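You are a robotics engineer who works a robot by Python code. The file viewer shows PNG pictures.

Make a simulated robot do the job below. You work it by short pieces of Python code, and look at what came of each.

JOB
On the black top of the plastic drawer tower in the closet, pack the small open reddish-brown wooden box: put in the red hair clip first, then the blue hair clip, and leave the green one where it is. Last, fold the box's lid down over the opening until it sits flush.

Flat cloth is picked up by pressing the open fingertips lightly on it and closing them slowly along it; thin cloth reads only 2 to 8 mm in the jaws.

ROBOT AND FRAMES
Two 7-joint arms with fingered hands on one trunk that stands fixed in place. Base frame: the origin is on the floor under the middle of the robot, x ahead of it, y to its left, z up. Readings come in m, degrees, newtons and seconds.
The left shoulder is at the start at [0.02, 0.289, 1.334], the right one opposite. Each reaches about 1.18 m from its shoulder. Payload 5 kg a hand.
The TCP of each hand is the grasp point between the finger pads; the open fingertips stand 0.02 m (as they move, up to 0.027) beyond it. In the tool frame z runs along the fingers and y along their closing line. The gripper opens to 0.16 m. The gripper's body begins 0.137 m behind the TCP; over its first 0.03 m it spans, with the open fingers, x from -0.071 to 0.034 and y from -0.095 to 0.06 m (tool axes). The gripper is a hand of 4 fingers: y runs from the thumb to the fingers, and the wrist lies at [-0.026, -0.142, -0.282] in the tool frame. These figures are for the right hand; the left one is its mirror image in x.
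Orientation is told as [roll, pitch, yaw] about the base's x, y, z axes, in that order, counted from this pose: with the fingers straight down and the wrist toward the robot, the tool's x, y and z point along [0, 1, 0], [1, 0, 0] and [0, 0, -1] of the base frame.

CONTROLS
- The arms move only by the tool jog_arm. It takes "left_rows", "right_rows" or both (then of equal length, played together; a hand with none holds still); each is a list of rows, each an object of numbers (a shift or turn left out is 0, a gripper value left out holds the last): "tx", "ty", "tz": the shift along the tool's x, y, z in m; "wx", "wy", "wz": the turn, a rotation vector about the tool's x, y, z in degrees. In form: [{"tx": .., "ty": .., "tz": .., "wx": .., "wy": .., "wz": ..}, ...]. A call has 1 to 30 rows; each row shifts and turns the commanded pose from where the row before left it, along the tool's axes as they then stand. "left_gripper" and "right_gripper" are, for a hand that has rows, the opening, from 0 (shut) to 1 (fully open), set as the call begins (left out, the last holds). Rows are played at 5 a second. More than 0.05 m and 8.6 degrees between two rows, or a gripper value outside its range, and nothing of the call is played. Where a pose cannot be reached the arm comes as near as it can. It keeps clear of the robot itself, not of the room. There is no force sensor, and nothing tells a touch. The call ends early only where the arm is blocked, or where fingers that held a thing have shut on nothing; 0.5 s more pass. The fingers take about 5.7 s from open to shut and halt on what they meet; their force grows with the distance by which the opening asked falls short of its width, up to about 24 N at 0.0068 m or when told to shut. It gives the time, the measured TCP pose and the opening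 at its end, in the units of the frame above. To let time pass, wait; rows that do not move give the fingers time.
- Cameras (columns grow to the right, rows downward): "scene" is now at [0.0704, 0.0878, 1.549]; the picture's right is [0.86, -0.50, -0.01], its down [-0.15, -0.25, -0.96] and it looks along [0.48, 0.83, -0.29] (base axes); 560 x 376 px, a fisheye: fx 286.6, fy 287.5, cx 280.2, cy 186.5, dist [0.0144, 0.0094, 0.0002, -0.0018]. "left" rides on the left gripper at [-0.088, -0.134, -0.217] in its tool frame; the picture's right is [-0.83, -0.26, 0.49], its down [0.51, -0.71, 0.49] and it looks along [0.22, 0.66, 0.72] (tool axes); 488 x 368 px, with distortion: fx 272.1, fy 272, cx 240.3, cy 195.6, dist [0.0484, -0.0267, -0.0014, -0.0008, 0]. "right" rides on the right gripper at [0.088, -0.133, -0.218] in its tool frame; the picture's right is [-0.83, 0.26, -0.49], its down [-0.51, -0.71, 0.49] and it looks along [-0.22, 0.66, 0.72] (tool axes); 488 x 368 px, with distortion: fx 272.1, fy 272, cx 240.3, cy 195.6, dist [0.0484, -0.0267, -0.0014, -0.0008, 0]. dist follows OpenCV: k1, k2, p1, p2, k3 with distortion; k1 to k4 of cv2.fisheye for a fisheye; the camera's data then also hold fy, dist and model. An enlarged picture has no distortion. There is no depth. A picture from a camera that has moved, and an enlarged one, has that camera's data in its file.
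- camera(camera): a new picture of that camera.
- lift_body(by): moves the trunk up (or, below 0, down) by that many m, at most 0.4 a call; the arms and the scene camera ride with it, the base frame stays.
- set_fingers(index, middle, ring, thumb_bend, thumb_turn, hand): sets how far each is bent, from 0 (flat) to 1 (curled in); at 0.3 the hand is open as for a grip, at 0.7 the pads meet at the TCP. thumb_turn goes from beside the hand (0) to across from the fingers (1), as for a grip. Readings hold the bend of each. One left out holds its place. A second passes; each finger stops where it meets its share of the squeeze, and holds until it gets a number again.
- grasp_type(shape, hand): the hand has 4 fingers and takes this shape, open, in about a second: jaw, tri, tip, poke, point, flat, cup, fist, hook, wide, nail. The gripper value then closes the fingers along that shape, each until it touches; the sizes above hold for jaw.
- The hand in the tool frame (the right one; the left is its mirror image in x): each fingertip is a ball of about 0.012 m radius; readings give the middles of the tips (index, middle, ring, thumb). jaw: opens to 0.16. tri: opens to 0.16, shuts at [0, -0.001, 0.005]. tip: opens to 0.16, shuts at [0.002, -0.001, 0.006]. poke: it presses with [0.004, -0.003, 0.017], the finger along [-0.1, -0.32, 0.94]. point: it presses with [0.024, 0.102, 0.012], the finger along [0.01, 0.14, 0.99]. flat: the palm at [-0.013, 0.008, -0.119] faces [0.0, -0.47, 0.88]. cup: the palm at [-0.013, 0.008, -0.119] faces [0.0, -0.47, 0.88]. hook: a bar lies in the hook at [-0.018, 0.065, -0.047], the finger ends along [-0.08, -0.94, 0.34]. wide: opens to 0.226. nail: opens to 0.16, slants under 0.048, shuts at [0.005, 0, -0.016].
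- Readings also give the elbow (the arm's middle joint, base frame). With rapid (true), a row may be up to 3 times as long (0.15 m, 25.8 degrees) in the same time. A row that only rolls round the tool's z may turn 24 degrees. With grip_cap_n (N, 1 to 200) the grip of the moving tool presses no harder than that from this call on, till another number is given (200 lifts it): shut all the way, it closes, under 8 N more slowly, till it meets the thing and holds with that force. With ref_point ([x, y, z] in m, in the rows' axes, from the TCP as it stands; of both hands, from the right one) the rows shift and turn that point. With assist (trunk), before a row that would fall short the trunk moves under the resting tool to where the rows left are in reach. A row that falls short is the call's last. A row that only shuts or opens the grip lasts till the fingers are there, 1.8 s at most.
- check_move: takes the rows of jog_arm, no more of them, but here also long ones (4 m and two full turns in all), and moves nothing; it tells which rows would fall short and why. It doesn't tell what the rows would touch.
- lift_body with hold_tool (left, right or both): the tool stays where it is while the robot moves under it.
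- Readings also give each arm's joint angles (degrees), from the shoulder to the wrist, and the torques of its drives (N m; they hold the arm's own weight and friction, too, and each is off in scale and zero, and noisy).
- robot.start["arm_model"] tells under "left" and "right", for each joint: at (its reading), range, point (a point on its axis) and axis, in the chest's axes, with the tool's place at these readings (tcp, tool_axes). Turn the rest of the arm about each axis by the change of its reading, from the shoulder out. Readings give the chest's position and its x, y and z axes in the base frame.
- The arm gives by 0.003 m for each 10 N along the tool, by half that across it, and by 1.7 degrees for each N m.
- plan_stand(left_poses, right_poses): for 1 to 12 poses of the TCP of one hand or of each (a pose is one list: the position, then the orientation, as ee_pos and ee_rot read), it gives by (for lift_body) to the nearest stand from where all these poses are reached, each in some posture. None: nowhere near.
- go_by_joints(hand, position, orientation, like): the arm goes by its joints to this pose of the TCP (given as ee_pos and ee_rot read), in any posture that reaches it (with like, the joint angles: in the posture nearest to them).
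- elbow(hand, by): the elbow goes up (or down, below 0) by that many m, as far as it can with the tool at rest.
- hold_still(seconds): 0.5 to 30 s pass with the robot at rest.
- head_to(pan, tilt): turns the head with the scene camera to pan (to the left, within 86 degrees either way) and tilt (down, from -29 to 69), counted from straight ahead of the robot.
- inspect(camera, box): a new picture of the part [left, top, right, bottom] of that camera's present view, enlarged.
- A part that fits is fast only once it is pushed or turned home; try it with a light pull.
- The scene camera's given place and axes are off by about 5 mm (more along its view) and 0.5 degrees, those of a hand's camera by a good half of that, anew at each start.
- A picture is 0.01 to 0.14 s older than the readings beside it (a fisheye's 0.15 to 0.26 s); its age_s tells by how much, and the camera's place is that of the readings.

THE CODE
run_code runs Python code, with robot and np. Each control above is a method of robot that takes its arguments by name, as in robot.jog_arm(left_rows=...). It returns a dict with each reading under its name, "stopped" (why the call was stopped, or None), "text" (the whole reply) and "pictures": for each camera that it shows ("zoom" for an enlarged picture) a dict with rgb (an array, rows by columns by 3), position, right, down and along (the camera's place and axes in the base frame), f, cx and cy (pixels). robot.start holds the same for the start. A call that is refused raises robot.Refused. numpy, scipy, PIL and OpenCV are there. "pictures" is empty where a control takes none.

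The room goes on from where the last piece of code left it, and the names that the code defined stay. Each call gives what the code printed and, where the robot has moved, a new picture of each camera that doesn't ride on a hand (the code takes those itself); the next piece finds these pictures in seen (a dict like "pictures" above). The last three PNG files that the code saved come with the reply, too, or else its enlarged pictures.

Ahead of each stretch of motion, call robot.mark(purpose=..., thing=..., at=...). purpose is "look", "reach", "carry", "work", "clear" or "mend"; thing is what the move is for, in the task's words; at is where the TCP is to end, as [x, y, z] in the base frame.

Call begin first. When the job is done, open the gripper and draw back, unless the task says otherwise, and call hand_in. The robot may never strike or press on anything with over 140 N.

Request:
begin()

```text
The code runs in /workdir/runs/start0.
t: 0.0
left_ee_pos: [0.5713, 0.6046, 1.1823]
left_ee_rot: [-0.1, 0.1, 0.0]
left_gripper_width: 0.1599
left_shape: jaw
left_bend: [0.3, 0.3, 0.3, 0.3, 0.97]
left_fingertips: [[-0.0108, 0.0911, 0.0056], [0.019, 0.0924, 0.0066], [0.0481, 0.0931, -0.0003], [0.0, -0.0929, 0.0026]]
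left_joint angles: [150.8, 2.1, -49.3, 111.9, -101.6, 44.4, 79.6]
left_joint torques: [45.28, -11.47, -7.7, -24.92, 3.28, 0.93, 0.93]
left_elbow: [0.2581, 0.3322, 1.7097]
right_ee_pos: [0.753, 0.042, 1.2641]
right_ee_rot: [0.0, 0.2, 0.1]
right_gripper_width: 0.1598
right_shape: jaw
right_bend: [0.3, 0.3, 0.3, 0.3, 0.97]
right_fingertips: [[0.0113, 0.0906, 0.0059], [-0.019, 0.0922, 0.0054], [-0.0479, 0.0929, -0.0001], [-0.0006, -0.0926, 0.0036]]
right_joint angles: [131.3, 8.5, 60.3, 83.4, 98.1, 61.6, -108.1]
right_joint torques: [55.17, 10.25, 20.47, -10.66, -2.73, -0.97, 0.18]
right_elbow: [0.3651, -0.3276, 1.6157]
trunk travel left (down, up): [-0.335, 0.355]
chest position: [0.0099, 0.0034, 1.333]
chest axes: [[1.0, -0.0002, -0.0074], [0.0002, 1.0, -0.0027], [0.0074, 0.0027, 1.0]]
head pan, tilt: [59.9, 16.7]
at 0 s; pictures: scene
```

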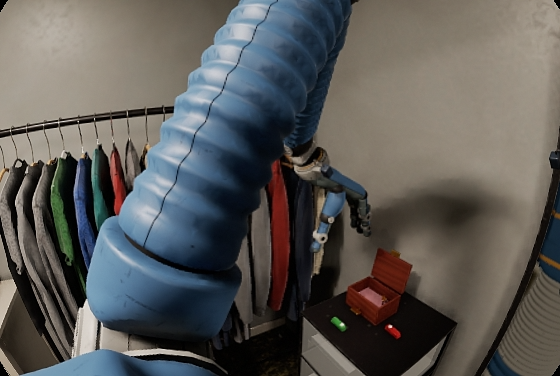

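```python
from PIL import Image
import json
print({k:(v if k not in('pictures','text','arm_model') else None) for k,v in robot.start.items()})
print(robot.start['arm_model'])
def save(p,name,scale=1):
    im=Image.fromarray(np.asarray(p['rgb']).astype(np.uint8))
    if scale!=1: im=im.resize((int(im.width*scale),int(im.height*scale)),Image.LANCZOS)
    im.save(name)
def meta(p): return {k:v for k,v in p.items() if k!='rgb'}
z=robot.inspect(camera='scene',box=[295,230,475,376])
print(z['text'])
z0=z['pictures']['zoom']; print(meta(z0), z0['rgb'].shape); save(z0,'z0.png')
l=robot.camera(camera='left')['pictures']['left']; r=robot.camera(camera='right')['pictures']['right']
print(meta(l),meta(r))
save(l,'l.png',2); save(r,'r.png',2)
```

```text
{'stopped': None, 'text': None, 't': 0.0, 'left_ee_pos': [0.5713, 0.6046, 1.1823], 'left_ee_rot': [-0.1, 0.1, 0.0], 'left_gripper_width': 0.1599, 'left_shape': 'jaw', 'left_bend': [0.3, 0.3, 0.3, 0.3, 0.97], 'left_fingertips': [[-0.0108, 0.0911, 0.0056], [0.019, 0.0924, 0.0066], [0.0481, 0.0931, -0.0003], [0.0, -0.0929, 0.0026]], 'left_joint angles': [150.8, 2.1, -49.3, 111.9, -101.6, 44.4, 79.6], 'left_joint torques': [45.28, -11.47, -7.7, -24.92, 3.28, 0.93, 0.93], 'left_elbow': [0.2581, 0.3322, 1.7097], 'right_ee_pos': [0.753, 0.042, 1.2641], 'right_ee_rot': [0.0, 0.2, 0.1], 'right_gripper_width': 0.1598, 'right_shape': 'jaw', 'right_bend': [0.3, 0.3, 0.3, 0.3, 0.97], 'right_fingertips': [[0.0113, 0.0906, 0.0059], [-0.019, 0.0922, 0.0054], [-0.0479, 0.0929, -0.0001], [-0.0006, -0.0926, 0.0036]], 'right_joint angles': [131.3, 8.5, 60.3, 83.4, 98.1, 61.6, -108.1], 'right_joint torques': [55.17, 10.25, 20.47, -10.66, -2.73, -0.97, 0.18], 'right_elbow': [0.3651, -0.3276, 1.6157], 'trunk travel left (down, up)': [-0.335, 0.355], 'chest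 position': [0.0099, 0.0034, 1.333], 'chest axes': [[1.0, -0.0002, -0.0074], [0.0002, 1.0, -0.0027], [0.0074, 0.0027, 1.0]], 'head pan, tilt': [59.9, 16.7], 'pictures': None, 'arm_model': None}
{'left': {'at': [150.83, 2.12, -49.27, 111.93, -101.63, 44.37, 79.62], 'range': [[-66.0, 170.0], [-23.0, 147.0], [-147.0, 147.0], [2.0, 144.0], [-164.0, 164.0], [-115.0, 115.0], [-172.0, 172.0]], 'point': [[0.0101, 0.2046, 0.0016], [0.0101, 0.2855, 0.0018], [0.0746, 0.2901, 0.1193], [0.2444, 0.3272, 0.382], [0.3118, 0.4293, 0.3214], [0.4069, 0.6232, 0.1419], [0.4406, 0.6233, 0.0985]], 'axis': [[0.0, -1.0, -0.0027], [-0.8767, -0.0013, 0.481], [-0.4806, -0.0346, -0.8762], [-0.676, 0.6511, 0.3451], [-0.3387, -0.6905, 0.6392], [-0.7773, -0.1775, -0.6036], [-0.6129, -0.0033, 0.7902]], 'slides': [False, False, False, False, False, False, False], 'tcp': [0.5532, 0.5979, -0.1381], 'tool_axes': [[0.0001, 1.0, 0.0042], [0.9999, -0.0002, 0.0139], [0.0139, 0.0042, -0.9999]]}, 'right': {'at': [131.29, 8.53, 60.31, 83.44, 98.05, 61.63, -108.09], 'range': [[-66.0, 170.0], [-23.0, 147.0], [-147.0, 147.0], [2.0, 144.0], [-164.0, 164.0], [-115.0, 115.0], [-172.0, 172.0]], 'point': [[0.0101, -0.2118, 0.0004], [0.0101, -0.2927, 0.0002], [0.1091, -0.3128, 0.0885], [0.355, -0.33, 0.2846], [0.4457, -0.228, 0.2813], [0.5881, 0.007, 0.2239], [0.6218, 0.0071, 0.1804]], 'axis': [[0.0, -1.0, -0.0027], [0.6655, 0.002, -0.7464], [0.7382, -0.1501, 0.6577], [-0.5233, 0.4879, 0.6987], [0.5073, 0.8371, -0.2046], [-0.7513, 0.3132, -0.5809], [0.6126, 0.0032, -0.7904]], 'slides': [False, False, False, False, False, False, False], 'tcp': [0.7343, 0.0345, -0.056], 'tool_axes': [[0.0003, 1.0, 0.0043], [0.9999, -0.0004, 0.0135], [0.0135, 0.0043, -0.9999]]}}
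2.15 times; it has an f, cx and cy of its own
{'position': array([0.0704, 0.0878, 1.549 ]), 'right': array([ 0.8647, -0.5022, -0.0051]), 'down': array([-0.1515, -0.2513, -0.956 ]), 'along': array([ 0.4788,  0.8274, -0.2934]), 'f': 615.9, 'cx': -32.4, 'cy': -54.3, 'age_s': 0.245} (560, 560, 3)
{'position': array([0.4373, 0.5187, 1.4002]), 'right': array([-0.2605, -0.8345, -0.4856]), 'down': array([-0.7085,  0.5069, -0.491 ]), 'along': array([ 0.6558,  0.2161, -0.7233]), 'f': 272.1, 'cx': 240.3, 'cy': 195.6, 'fy': 272.0, 'dist': array([ 0.0484, -0.0267, -0.0014, -0.0008,  0.    ]), 'model': 'radial', 'age_s': 0.038} {'position': array([0.6192, 0.1293, 1.4833]), 'right': array([ 0.2593, -0.8338,  0.4875]), 'down': array([-0.71  , -0.5067, -0.489 ]), 'along': array([ 0.6547, -0.2194, -0.7233]), 'f': 272.1, 'cx': 240.3, 'cy': 195.6, 'fy': 272.0, 'dist': array([ 0.0484, -0.0267, -0.0014, -0.0008,  0.    ]), 'model': 'radial', 'age_s': 0.023}
at 0 s; pictures: z0.png, l.png, r.png
```

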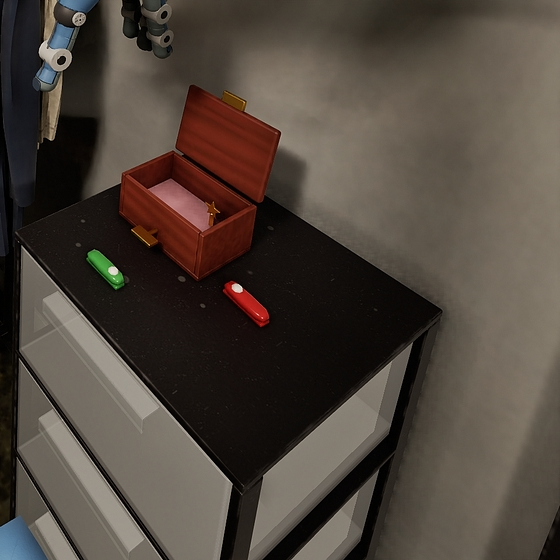

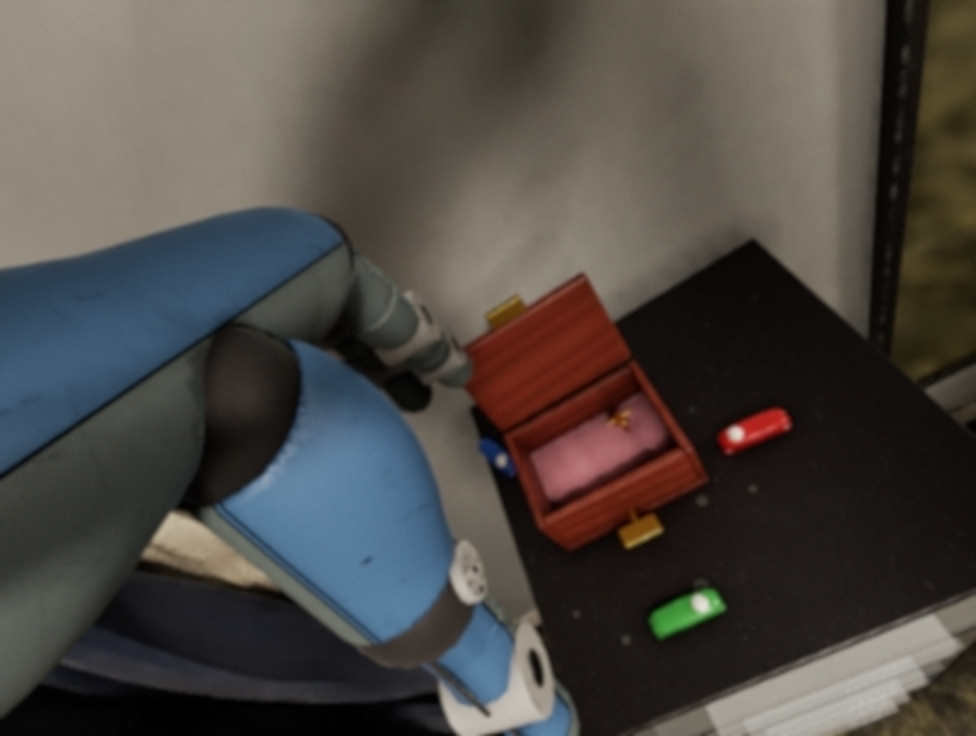

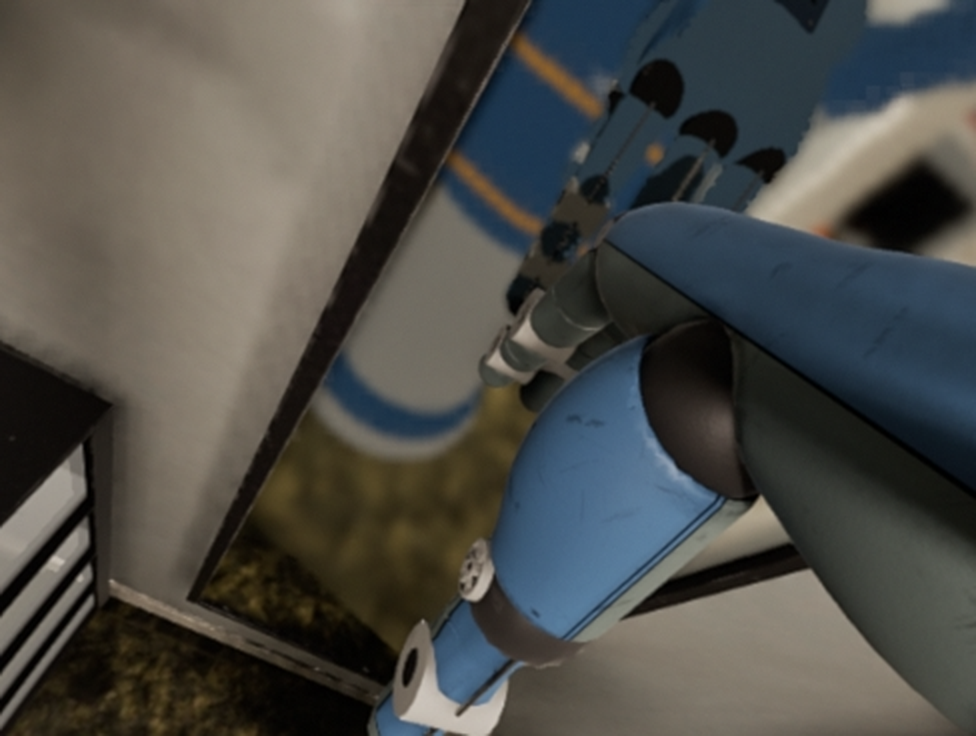

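```python
import cv2
from scipy.spatial.transform import Rotation as Rot
def zoom(cam,box,name=None):
    z=robot.inspect(camera=cam,box=box); p=z['pictures']['zoom']
    if name: save(p,name,2 if p['rgb'].shape[0]<600 else 1)
    return p
zs1=zoom('scene',[325,240,425,345],'zs1.png'); print(meta(zs1),zs1['rgb'].shape)
zl1=zoom('left',[225,125,410,330],'zl1.png'); print(meta(zl1),zl1['rgb'].shape)
zl2=zoom('left',[225,190,295,260],'zl2.png'); print(meta(zl2),zl2['rgb'].shape)
```

```text
{'position': array([0.0704, 0.0878, 1.549 ]), 'right': array([ 0.8647, -0.5022, -0.0051]), 'down': array([-0.1515, -0.2513, -0.956 ]), 'along': array([ 0.4788,  0.8274, -0.2934]), 'f': 1158.4, 'cx': -170.0, 'cy': -219.7, 'age_s': 0.245} (560, 560, 3)
{'position': array([0.4373, 0.5187, 1.4002]), 'right': array([-0.2605, -0.8345, -0.4856]), 'down': array([-0.7085,  0.5069, -0.491 ]), 'along': array([ 0.6558,  0.2161, -0.7233]), 'f': 497.6, 'cx': 104.8, 'cy': 128.5, 'age_s': 0.038} (372, 488, 3)
{'position': array([0.4373, 0.5187, 1.4002]), 'right': array([-0.2605, -0.8345, -0.4856]), 'down': array([-0.7085,  0.5069, -0.491 ]), 'along': array([ 0.6558,  0.2161, -0.7233]), 'f': 1449.6, 'cx': 139.3, 'cy': 29.9, 'age_s': 0.038} (372, 488, 3)
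at 0 s; pictures: zs1.png, zl1.png, zl2.png
```

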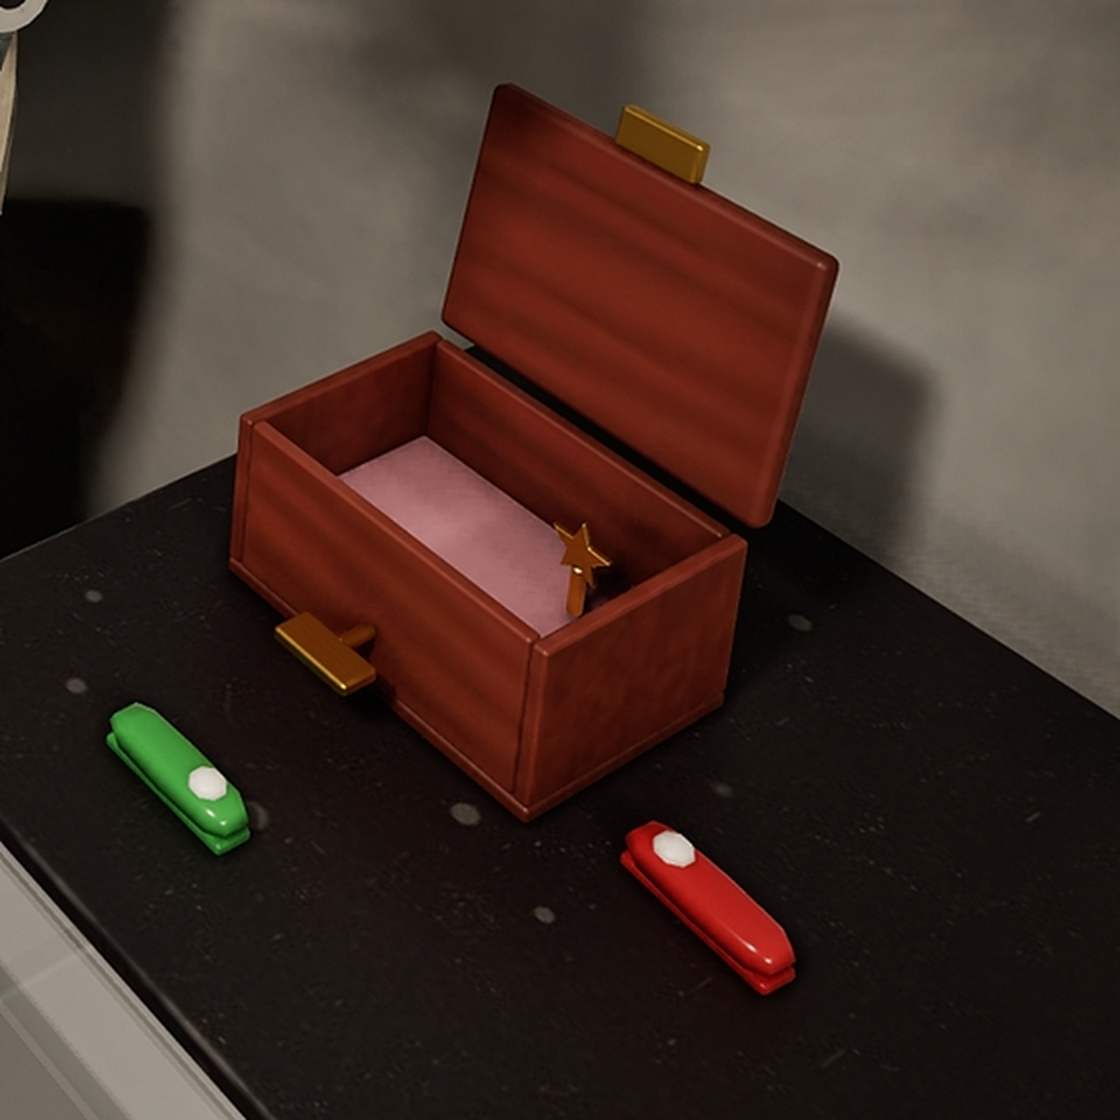

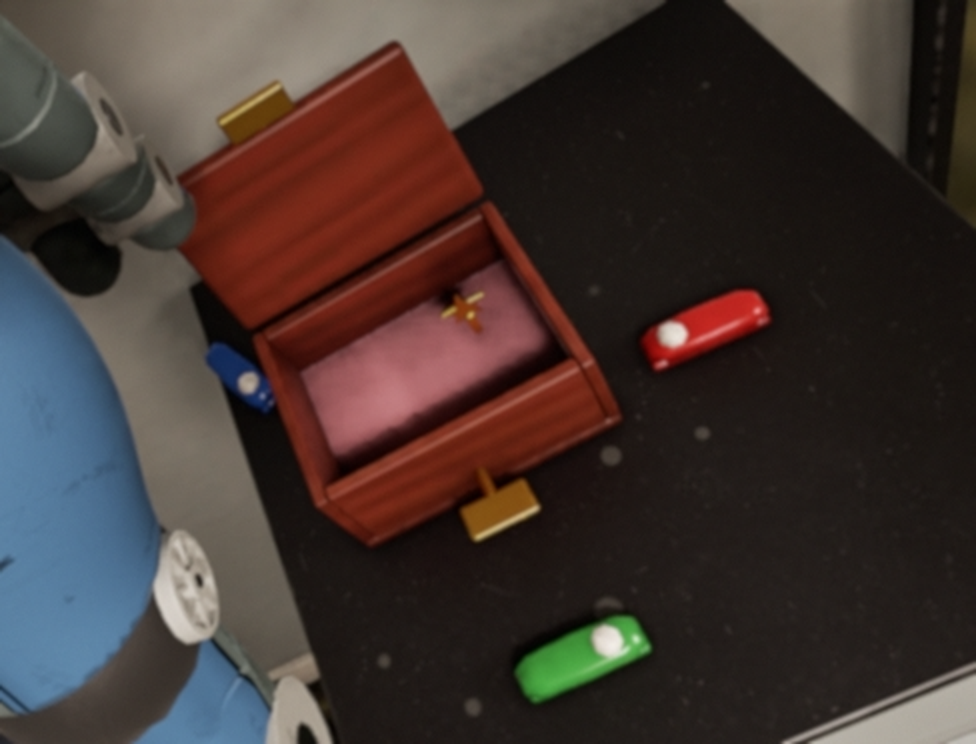

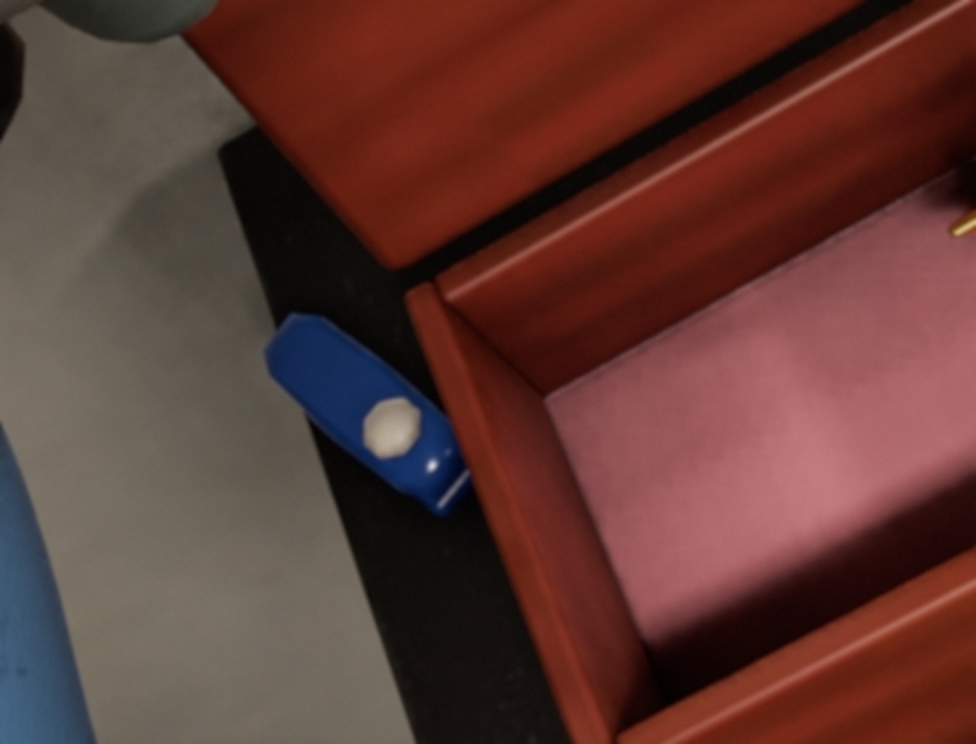

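```python
def ray(p,u,v,s=1):
    u=(u+0.5)/s-0.5; v=(v+0.5)/s-0.5
    f=p['f']; fy=p.get('fy',f)
    if 'dist' in p:
        K=np.array([[f,0,p['cx']],[0,fy,p['cy']],[0,0,1]])
        pt=np.array([[[u,v]]],float)
        if p['model']=='radial': x,y=cv2.undistortPoints(pt,K,np.array(p['dist']))[0,0]
        else: x,y=cv2.fisheye.undistortPoints(pt,K,np.array(p['dist']))[0,0]
    else: x,y=(u-p['cx'])/f,(v-p['cy'])/fy
    d=x*np.array(p['right'])+y*np.array(p['down'])+np.array(p['along'])
    return np.array(p['position'],float),d/np.linalg.norm(d)
def tri(*rays):
    A=np.zeros((3,3));b=np.zeros(3)
    for o,d in rays:
        M=np.eye(3)-np.outer(d,d);A+=M;b+=M@o
    X=np.linalg.solve(A,b)
    return X,[float(np.linalg.norm(np.cross(X-o,d))) for o,d in rays]
def onz(r,z):
    o,d=r; return o+d*(z-o[2])/d[2]
def proj(p,X,s=1):
    X=np.atleast_2d(X)-np.array(p['position'])
    c=np.stack([X@np.array(p['right']),X@np.array(p['down']),X@np.array(p['along'])],1)
    f=p['f']; fy=p.get('fy',f)
    K=np.array([[f,0,p['cx']],[0,fy,p['cy']],[0,0,1]])
    if 'dist' in p and p['model']!='radial':
        uv=cv2.fisheye.projectPoints(c[:,None,:],np.zeros(3),np.zeros(3),K,np.array(p['dist']))[0][:,0]
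    else:
        uv=cv2.projectPoints(c,np.zeros(3),np.zeros(3),K,np.array(p.get('dist',np.zeros(5))))[0][:,0]
    return (uv+0.5)*s-0.5
np.set_printoptions(precision=4,suppress=True,linewidth=160)
pairs={'redpearl':((674,848),(672,333)),'greenpearl':((207,782),(607,639)),
'spot1':((465,813),(611,455)),'spot2':((544,914),(702,433)),'spot3':((94,596),(384,661)),'spot4':((76,686),(473,707)),'spot5':((721,790),(594,290)),
'FRbot':((526,820),(621,420)),'FLbot':((231,567),(370,546)),'FRtop':((541,651),(592,361)),'FLtop':((243,417),(318,502)),
'BRtop':((746,541),(488,202)),'BLtop':((433,331),(254,337)),'lidTR':((836,262),(398,42)),'lidBR':((762,527),(484,195)),'lidBL':((443,322),(250,329)),
'star':((581,552),(463,305)),'tabTL':((627,107),(219,120)),'tabTR':((709,146),(279,83)),'keyFL':((276,630),(474,540)),'keyFR':((344,690),(540,509))}
P={}
for k,(a,b) in pairs.items():
    X,e=tri(ray(zs1,*a,2),ray(zl1,*b,2)); P[k]=X; print(k,X,np.round(e,4))
X,e=tri(ray(z0,442,311),ray(l,753,239,2),ray(r,112,403,2)); print('tower BR',X,e)
```

```text
redpearl [0.6775 0.4531 0.9028] [0.0026 0.0026]
greenpearl [0.5623 0.5551 0.9003] [0.0022 0.0022]
spot1 [0.6431 0.5101 0.885 ] [0.0023 0.0023]
spot2 [0.6326 0.4674 0.8853] [0.0021 0.0021]
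spot3 [0.6023 0.6619 0.8811] [0.0018 0.0018]
spot4 [0.565  0.6283 0.8815] [0.0017 0.0017]
spot5 [0.7297 0.4706 0.8861] [0.0028 0.0028]
FRbot [0.6569 0.4962 0.8869] [0.0017 0.0017]
FLbot [0.6598 0.6452 0.8827] [0.0018 0.0018]
FRtop [0.6552 0.4966 0.9604] [0.0028 0.0028]
FLtop [0.6598 0.6442 0.9554] [0.0027 0.0027]
BRtop [0.7632 0.496  0.9606] [0.0028 0.0028]
BLtop [0.7658 0.6438 0.9577] [0.003 0.003]
lidTR [0.7889 0.4956 1.0693] [0.0023 0.0023]
lidBR [0.7678 0.4952 0.9644] [0.001 0.001]
lidBL [0.7704 0.6434 0.9605] [0.0026 0.0026]
star [0.7258 0.5349 0.9433] [0.0031 0.0031]
tabTL [0.7895 0.5851 1.0867] [0.0033 0.0033]
tabTR [0.7918 0.5517 1.0856] [0.002 0.002]
keyFL [0.6259 0.5882 0.9111] [0.0019 0.0019]
keyFR [0.6241 0.5524 0.9132] [0.002 0.002]
tower BR [0.8823 0.3118 0.8873] [0.002676465419253537, 0.002768190631239123, 0.0008396855710585848]
at 0 s; pictures: none, as the robot has not moved
```

```python
print('floor BL',tri(ray(zs1,426,436,2),ray(zl2,546,399,2)))
zt=0.884
for n,uv in {'BL corner':(219,153),'left edge':(414,740)}.items(): print(n,onz(ray(zl2,*uv,2),0.881))
for n,uv in {'FL':(17,232),'FR':(242,490),'BR':(442,311)}.items(): print(n,onz(ray(z0,*uv),zt))
for n,uv in {'pearl':(392,428)}.items(): print(n,onz(ray(zl2,*uv,2),0.898))
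for n,uv in {'farL':(265,352),'farR':(295,314),'nearL':(437,503),'nearR':(468,468)}.items(): print(n,onz(ray(zl2,*uv,2),0.891))
zs2=zoom('scene',[378,315,410,347],'zs2.png')
zl3=zoom('left',[350,190,405,240],'zl3.png')
zs3=zoom('scene',[240,120,440,340],'zs3.png')
```

```text
floor BL (array([0.7592, 0.6369, 0.9126]), [0.0023519293609780066, 0.0023519293609777707])
BL corner [0.8921 0.6965 0.881 ]
left edge [0.7253 0.6973 0.881 ]
FL [0.5008 0.6916 0.884 ]
FR [0.4961 0.3103 0.884 ]
BR [0.8821 0.3121 0.884 ]
pearl [0.7843 0.6734 0.898 ]
farL [0.8245 0.6979 0.891 ]
farR [0.8296 0.6881 0.891 ]
nearL [0.7666 0.6719 0.891 ]
nearR [0.7705 0.6627 0.891 ]
at 0 s; pictures: zs2.png, zl3.png, zs3.png
```

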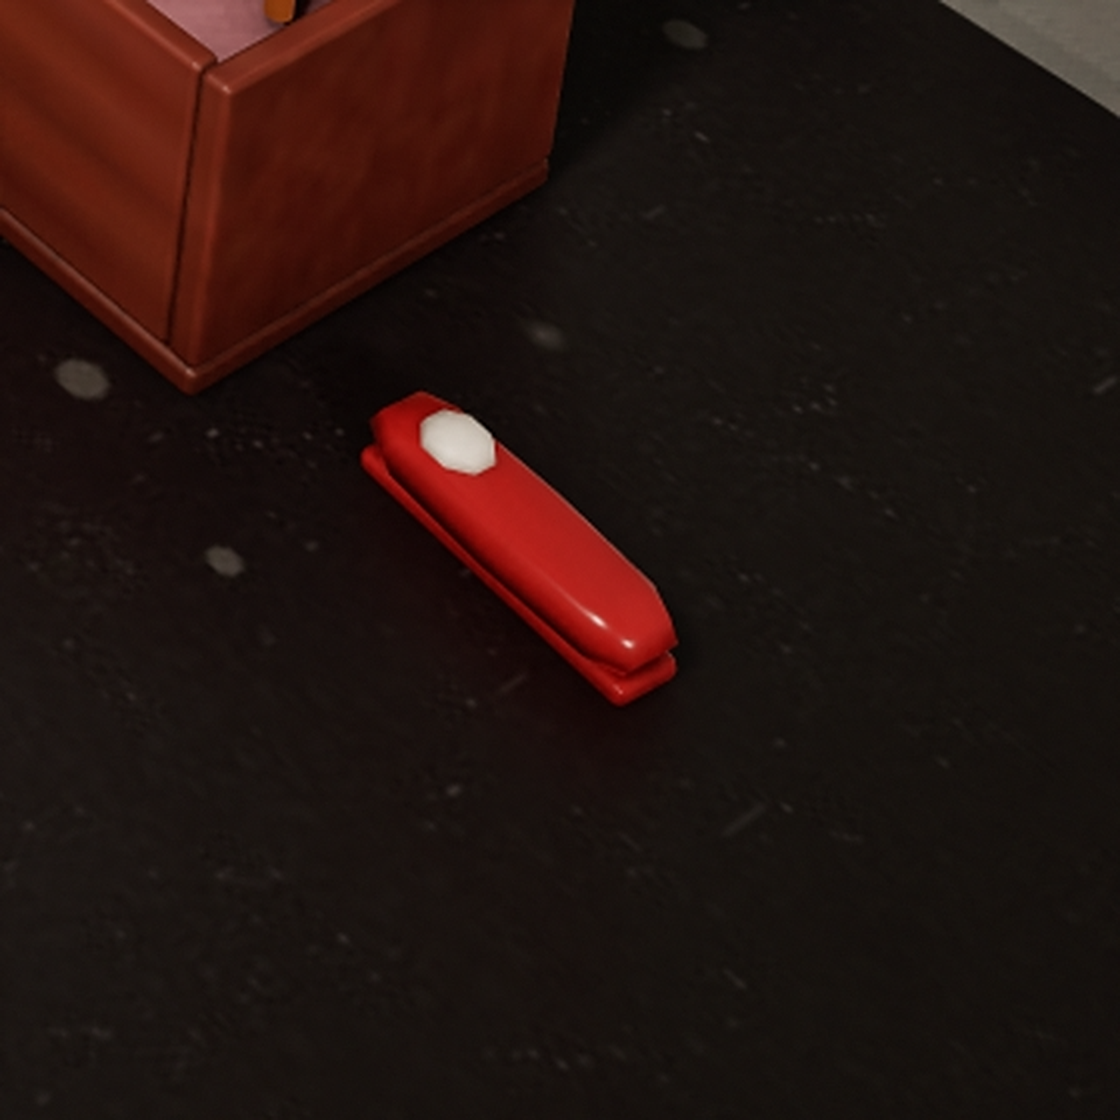

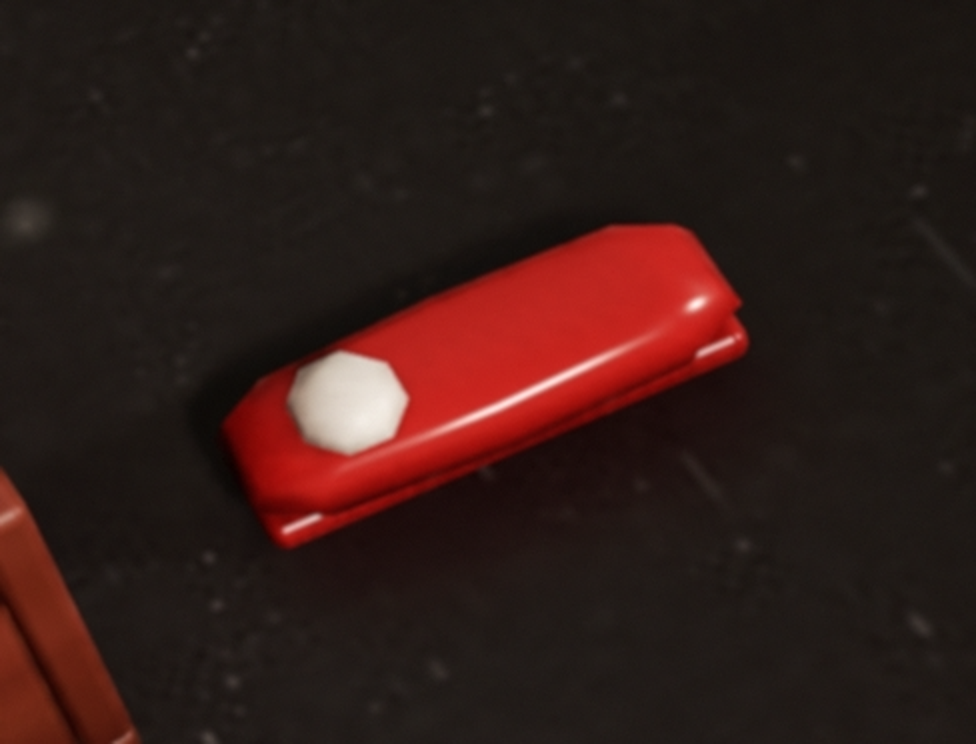

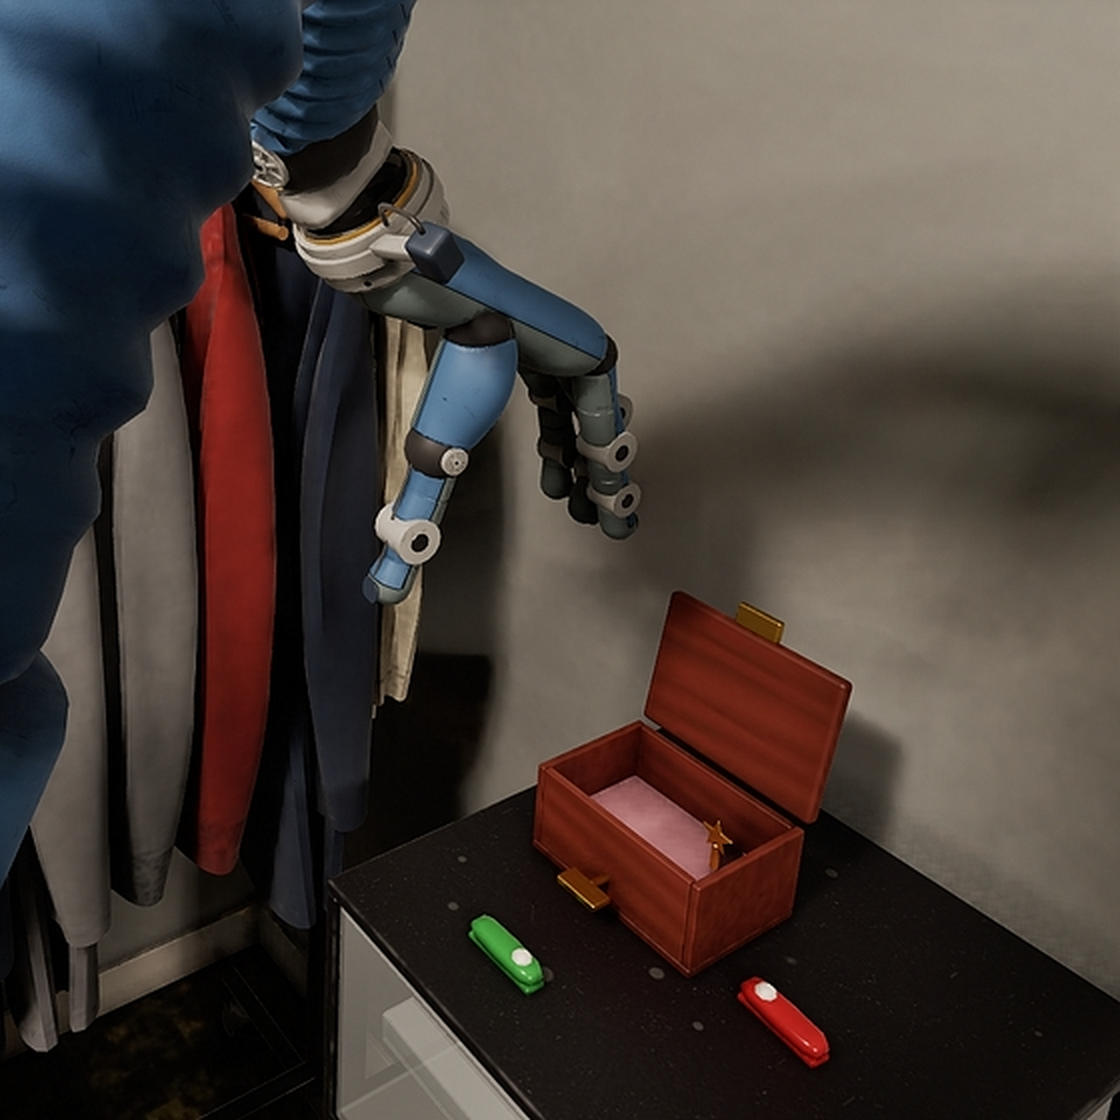

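```python
for n,(a,b) in {'base nearL':((362,460),(286,547)),'base nearR':((620,705),(747,346)),'pearl':((458,442),(347,402)),'top endR near':((630,671),(742,302)),'top endR far':((678,643),(690,230)),'top endL far':((418,391),(222,428))}.items():
    print(n,tri(ray(zs2,*a,2),ray(zl3,*b,2)))
for n,a in {'base nearR':(620,705),'base farR':(676,673),'base nearL':(362,462)}.items(): print(n,onz(ray(zs2,*a,2),0.886))
# wall: floor line
for uv in [(112,597),(190,630),(370,705)]: print('baseboard bottom',onz(ray(r,*uv,2),0))
# mirror frame's left edge (vertical line)
def xy_int(r1,r2):
    (o1,d1),(o2,d2)=r1,r2
    t=np.linalg.solve(np.array([d1[:2],-d2[:2]]).T,o2[:2]-o1[:2]); return o1[:2]+t[0]*d1[:2]
print('mirror edge',xy_int(ray(r,464,2,2),ray(l,884,50,2)),xy_int(ray(r,190,595,2),ray(l,870,320,2)))
s0=robot.start['pictures']['scene']; print(meta(s0)); save(s0,'s0.png',2.5)
```

```text
base nearL (array([0.6704, 0.4677, 0.8886]), [0.0018934346603149306, 0.0018934346603147261])
base nearR (array([0.6664, 0.4099, 0.8878]), [0.0019551677284582562, 0.001955167728458421])
pearl (array([0.6769, 0.4533, 0.9026]), [0.002037617894337445, 0.0020376178943373817])
top endR near (array([0.6674, 0.4092, 0.896 ]), [0.002541827790057258, 0.0025418277900573485])
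top endR far (array([0.6788, 0.4083, 0.8967]), [0.002099712733519351, 0.0020997127335192203])
top endL far (array([0.6833, 0.4667, 0.8993]), [0.0018750281654509081, 0.0018750281654507206])
base nearR [0.6658 0.4112 0.886 ]
base farR [0.6803 0.4103 0.886 ]
base nearL [0.6703 0.4694 0.886 ]
baseboard bottom [0.8832 0.3068 0.    ]
baseboard bottom [0.8831 0.1298 0.    ]
baseboard bottom [ 0.8868 -0.3292  0.    ]
mirror edge [0.8898 0.1675] [0.8953 0.1647]
{'position': array([0.0704, 0.0878, 1.549 ]), 'right': array([ 0.8647, -0.5022, -0.0051]), 'down': array([-0.1515, -0.2513, -0.956 ]), 'along': array([ 0.4788,  0.8274, -0.2934]), 'f': 286.6, 'cx': 280.2, 'cy': 186.5, 'fy': 287.5, 'dist': array([ 0.0144,  0.0094,  0.0002, -0.0018]), 'model': 'fisheye', 'age_s': 0.245}
at 0 s; pictures: s0.png
```

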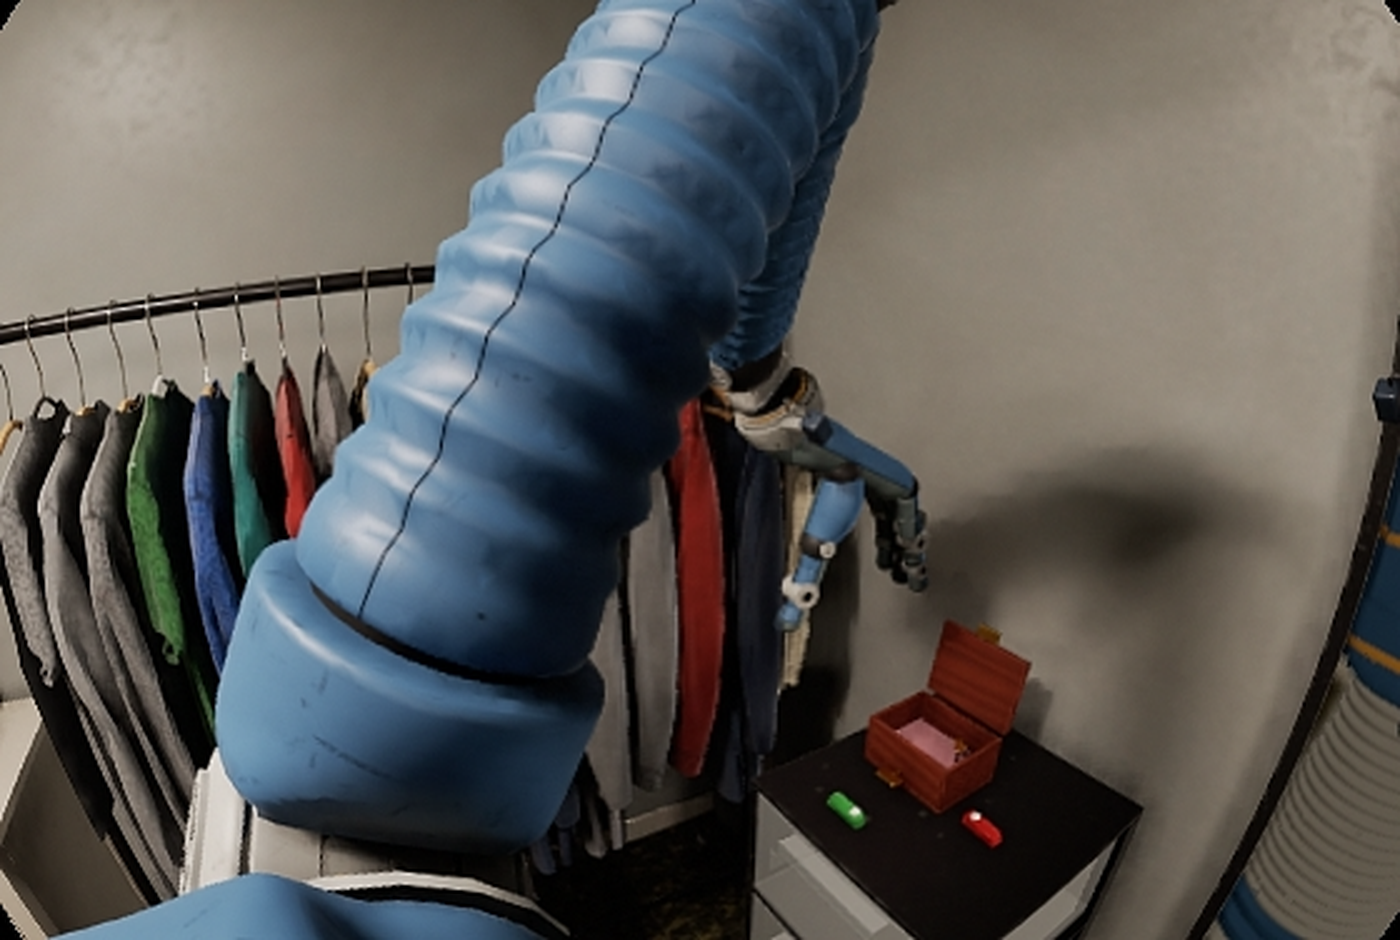

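```python
from scipy.spatial.transform import Slerp, RotationSpline
from scipy.interpolate import PchipInterpolator
R0=np.array([[0,1,0],[1,0,0],[0,0,-1]],float)
def RM(rpy): return Rot.from_euler('xyz',rpy,degrees=True).as_matrix()@R0
def RPY(R): return Rot.from_matrix(R@R0.T).as_euler('xyz',degrees=True)
st=dict(robot.start)
def upd(res):
    global st
    st=res
    print('t',res['t'],'stopped',res['stopped'],'pos',res['left_ee_pos'],'rot',res['left_ee_rot'],'w',res['left_gripper_width'])
    print(' tips',res['left_fingertips'],'bend',res['left_bend']); print(' q',res['left_joint angles'],'elbow',res['left_elbow'],'chest',res['chest position'],'right',res['right_ee_pos'])
    return res
def cur(): return np.array(st['left_ee_pos'],float),RM(st['left_ee_rot'])
def to_rows(poses,start=None):
    p,R=start if start is not None else cur(); rows=[]
    for q,S in poses:
        t=R.T@(q-p); w=Rot.from_matrix(R.T@S).as_rotvec(degrees=True)
        rows.append(dict(tx=float(t[0]),ty=float(t[1]),tz=float(t[2]),wx=float(w[0]),wy=float(w[1]),wz=float(w[2]))); p,R=q,S
    return rows
def path(way,n,start=None):
    p,R=start if start is not None else cur()
    X=np.array([np.r_[p,RPY(R)]]+[np.array(w,float) for w in way])
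    d=np.sqrt((np.diff(X[:,:3],axis=0)**2).sum(1)+(np.diff(X[:,3:],axis=0)**2).sum(1)*0.002**2)
    s=np.r_[0,np.cumsum(d)]/d.sum(); f=PchipInterpolator(s,X)
    u=np.arange(1,n+1)/n; u=0.8*(u*u*(3-2*u))+0.2*u
    return [(x[:3],RM(x[3:])) for x in f(u)]
def rowmax(rows): return max(np.linalg.norm([r['tx'],r['ty'],r['tz']]) for r in rows),max(np.linalg.norm([r['wx'],r['wy'],r['wz']]) for r in rows)
print('room corner',onz(ray(zs3,255,940,2),0))
W=[[0.675,0.437,1.0,10,0,-4],[0.675,0.437,0.903,10,0,-4],[0.675,0.45,1.02,10,0,-4],[0.70,0.57,1.02,10,0,0],[0.70,0.57,0.93,10,0,0],[0.70,0.57,1.03,10,0,0],[0.72,0.74,1.05,0,0,-50],[0.797,0.68,0.90,0,-15,-67]]
print(robot.check_move(left_rows=to_rows([(np.array(w[:3]),RM(w[3:])) for w in W]))['text'])
```

```text
room corner [0.8903 1.4518 0.    ]
left hand would fall short: row 8 (row 8: the arm is stretched; short by 0.149 m and 19.0 degrees; no clear posture reaches the last pose from here; with assist the robot looks for a place from which the rows are in reach)
left fingertips at the last pose, as now bent (base frame): [[0.82, 0.592, 0.921], [0.848, 0.603, 0.921], [0.875, 0.615, 0.927], [0.761, 0.761, 0.876]]
at 0 s; pictures: scene
```

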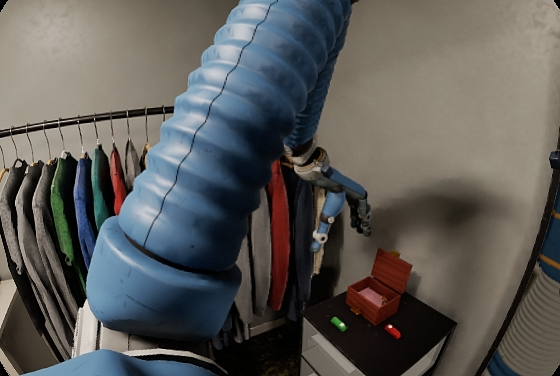

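```python
robot.mark(purpose='reach',thing='red hair clip',at=[0.675,0.438,0.904])
upd(robot.grasp_type(shape='tip',hand='left'))
rows=to_rows(path([[0.655,0.46,1.08,8,0,-3],[0.675,0.438,0.99,10,0,-4]],20)); print(rowmax(rows))
upd(robot.jog_arm(left_rows=rows,left_gripper=0.25))
l1=robot.camera(camera='left')['pictures']['left']; save(l1,'l1.png',2)
res=robot.inspect(camera='scene',box=[290,190,470,370]); zs4=res['pictures']['zoom']; save(zs4,'zs4.png',2); print(res.keys())
```

```text
t 0.9 stopped None pos [0.5701, 0.6036, 1.1839] rot [-0.1, 0.1, 0.1] w 0.1599
 tips [[0.0003, 0.0912, 0.0046], [0.0167, -0.0052, -0.0665], [0.0455, -0.0109, -0.0848], [0.0, -0.0929, 0.0026]] bend [0.3, 0.9, 0.94, 0.3, 0.97]
 q [150.8, 2.1, -49.3, 112.0, -101.7, 44.4, 79.7] elbow [0.258, 0.3323, 1.7132] chest [0.0094, 0.0033, 1.333] right [0.7527, 0.041, 1.2639]
(np.float64(0.01989374421969221), np.float64(0.8632373600235144))
t 6.2 stopped None pos [0.6753, 0.4393, 0.9894] rot [9.8, 0.0, -3.9] w 0.0435
 tips [[-0.0063, 0.0318, 0.0064], [0.0192, -0.0047, -0.0731], [0.045, -0.011, -0.0876], [-0.0016, -0.0348, 0.0039]] bend [0.6, 0.93, 0.95, 0.59, 1.0]
 q [131.3, -11.7, -28.3, 114.9, -51.1, 30.6, 47.4] elbow [0.3713, 0.2117, 1.603] chest [0.0113, 0.0011, 1.3337] right [0.753, 0.0408, 1.2644]
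dict_keys(['stopped', 'text', '2.22 times; it has an f, cx and cy of its own', 'pictures'])
at 6 s; pictures: scene, l1.png, zs4.png
```

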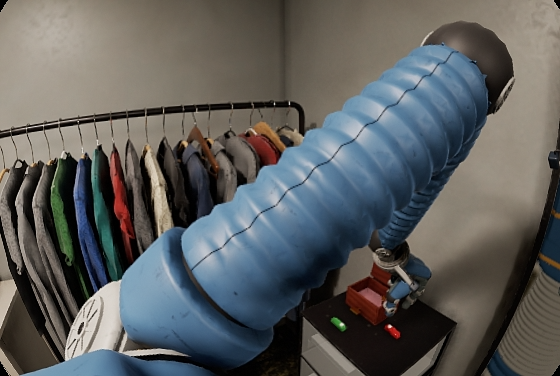

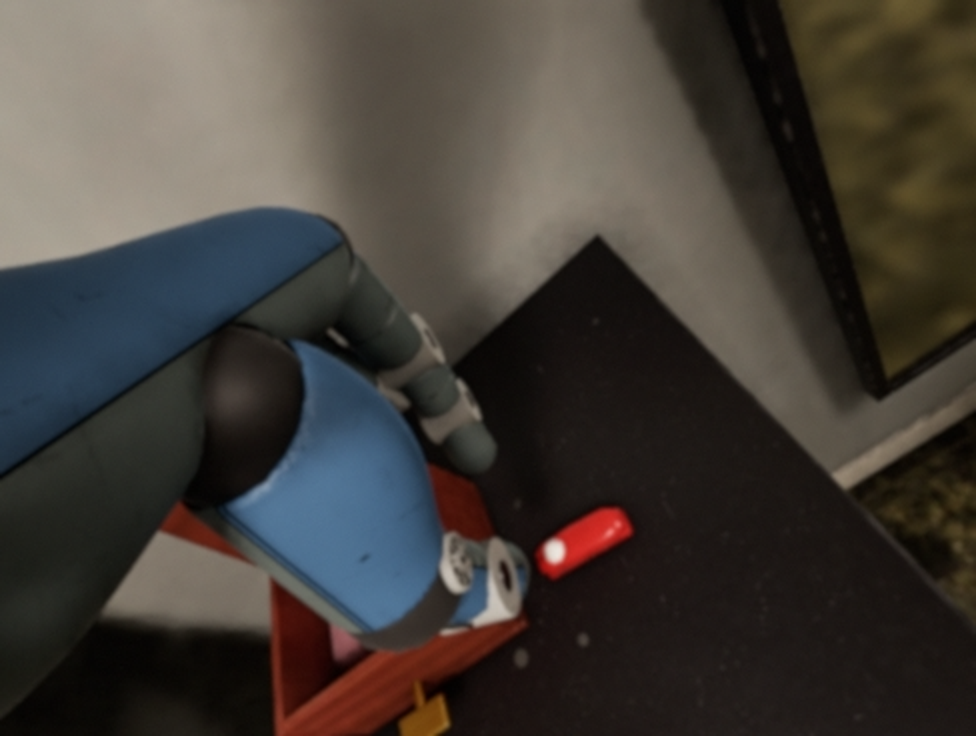

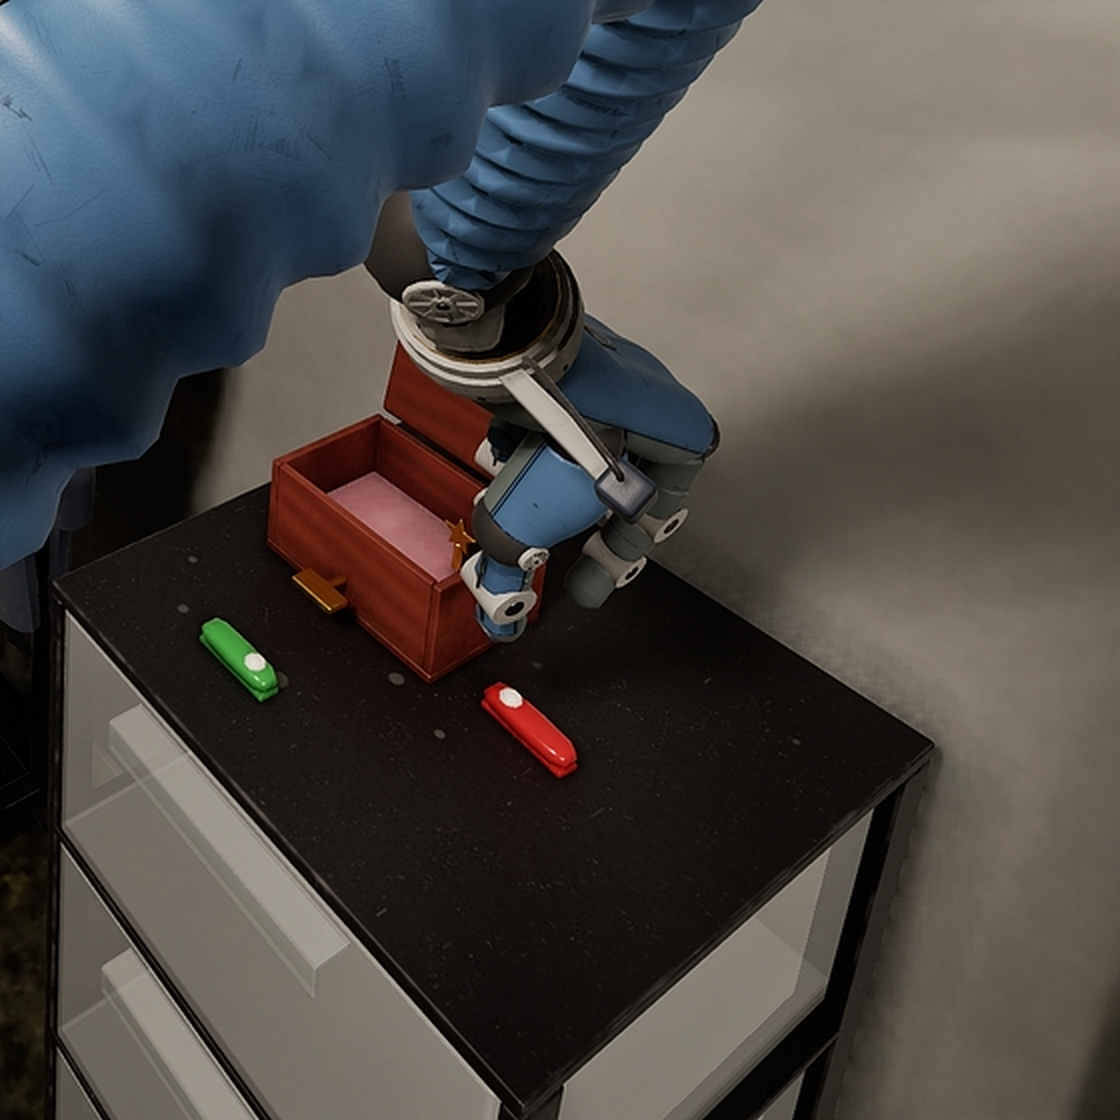

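```python
from PIL import ImageDraw
def tipsW(s=None):
    s=s or st
    return np.array(s['left_ee_pos'])+np.array(s['left_fingertips'])@RM(s['left_ee_rot']).T
def draw(p,name,balls=(),lines=(),s=2):
    im=Image.fromarray(np.asarray(p['rgb']).astype(np.uint8)); im=im.resize((im.width*s,im.height*s),Image.LANCZOS); d=ImageDraw.Draw(im)
    for X,rad in balls:
        X=np.array(X); v=X-np.array(p['position']); v/=np.linalg.norm(v); a=np.cross(v,[0.1,0.2,1]);a/=np.linalg.norm(a);b=np.cross(v,a)
        th=np.linspace(0,2*np.pi,30); uv=proj(p,X+rad*(np.cos(th)[:,None]*a+np.sin(th)[:,None]*b),s)
        d.line([tuple(x) for x in uv],fill=(255,255,0),width=1)
    for L in lines:
        d.line([tuple(x) for x in proj(p,np.array(L,float),s)],fill=(0,255,255),width=1)
    im.save(name)
st1=st
zl4=zoom('left',[195,190,345,365]); T=tipsW()
draw(zl4,'zl4.png',[(T[0],0.012),(T[3],0.012)])
zs5=zoom('scene',[372,268,442,338]); draw(zs5,'zs5.png',[(t,0.012) for t in T])
zl5=zoom('left',[252,240,327,340],'zl5.png')
print(meta(zs5),meta(zl4))
```

```text
{'position': array([0.0712, 0.0859, 1.5493]), 'right': array([ 0.8648, -0.502 , -0.0063]), 'down': array([-0.1521, -0.2501, -0.9562]), 'along': array([ 0.4784,  0.8279, -0.2927]), 'f': 1557.0, 'cx': -529.6, 'cy': -463.1, 'age_s': 0.251} {'position': array([0.5331, 0.3235, 1.1894]), 'right': array([-0.3067, -0.7215, -0.6208]), 'down': array([-0.6687,  0.6275, -0.3989]), 'along': array([ 0.6774,  0.2928, -0.6749]), 'f': 585.4, 'cx': 180.6, 'cy': 12.0, 'age_s': 0.044}
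at 6 s; pictures: zl4.png, zs5.png, zl5.png
```

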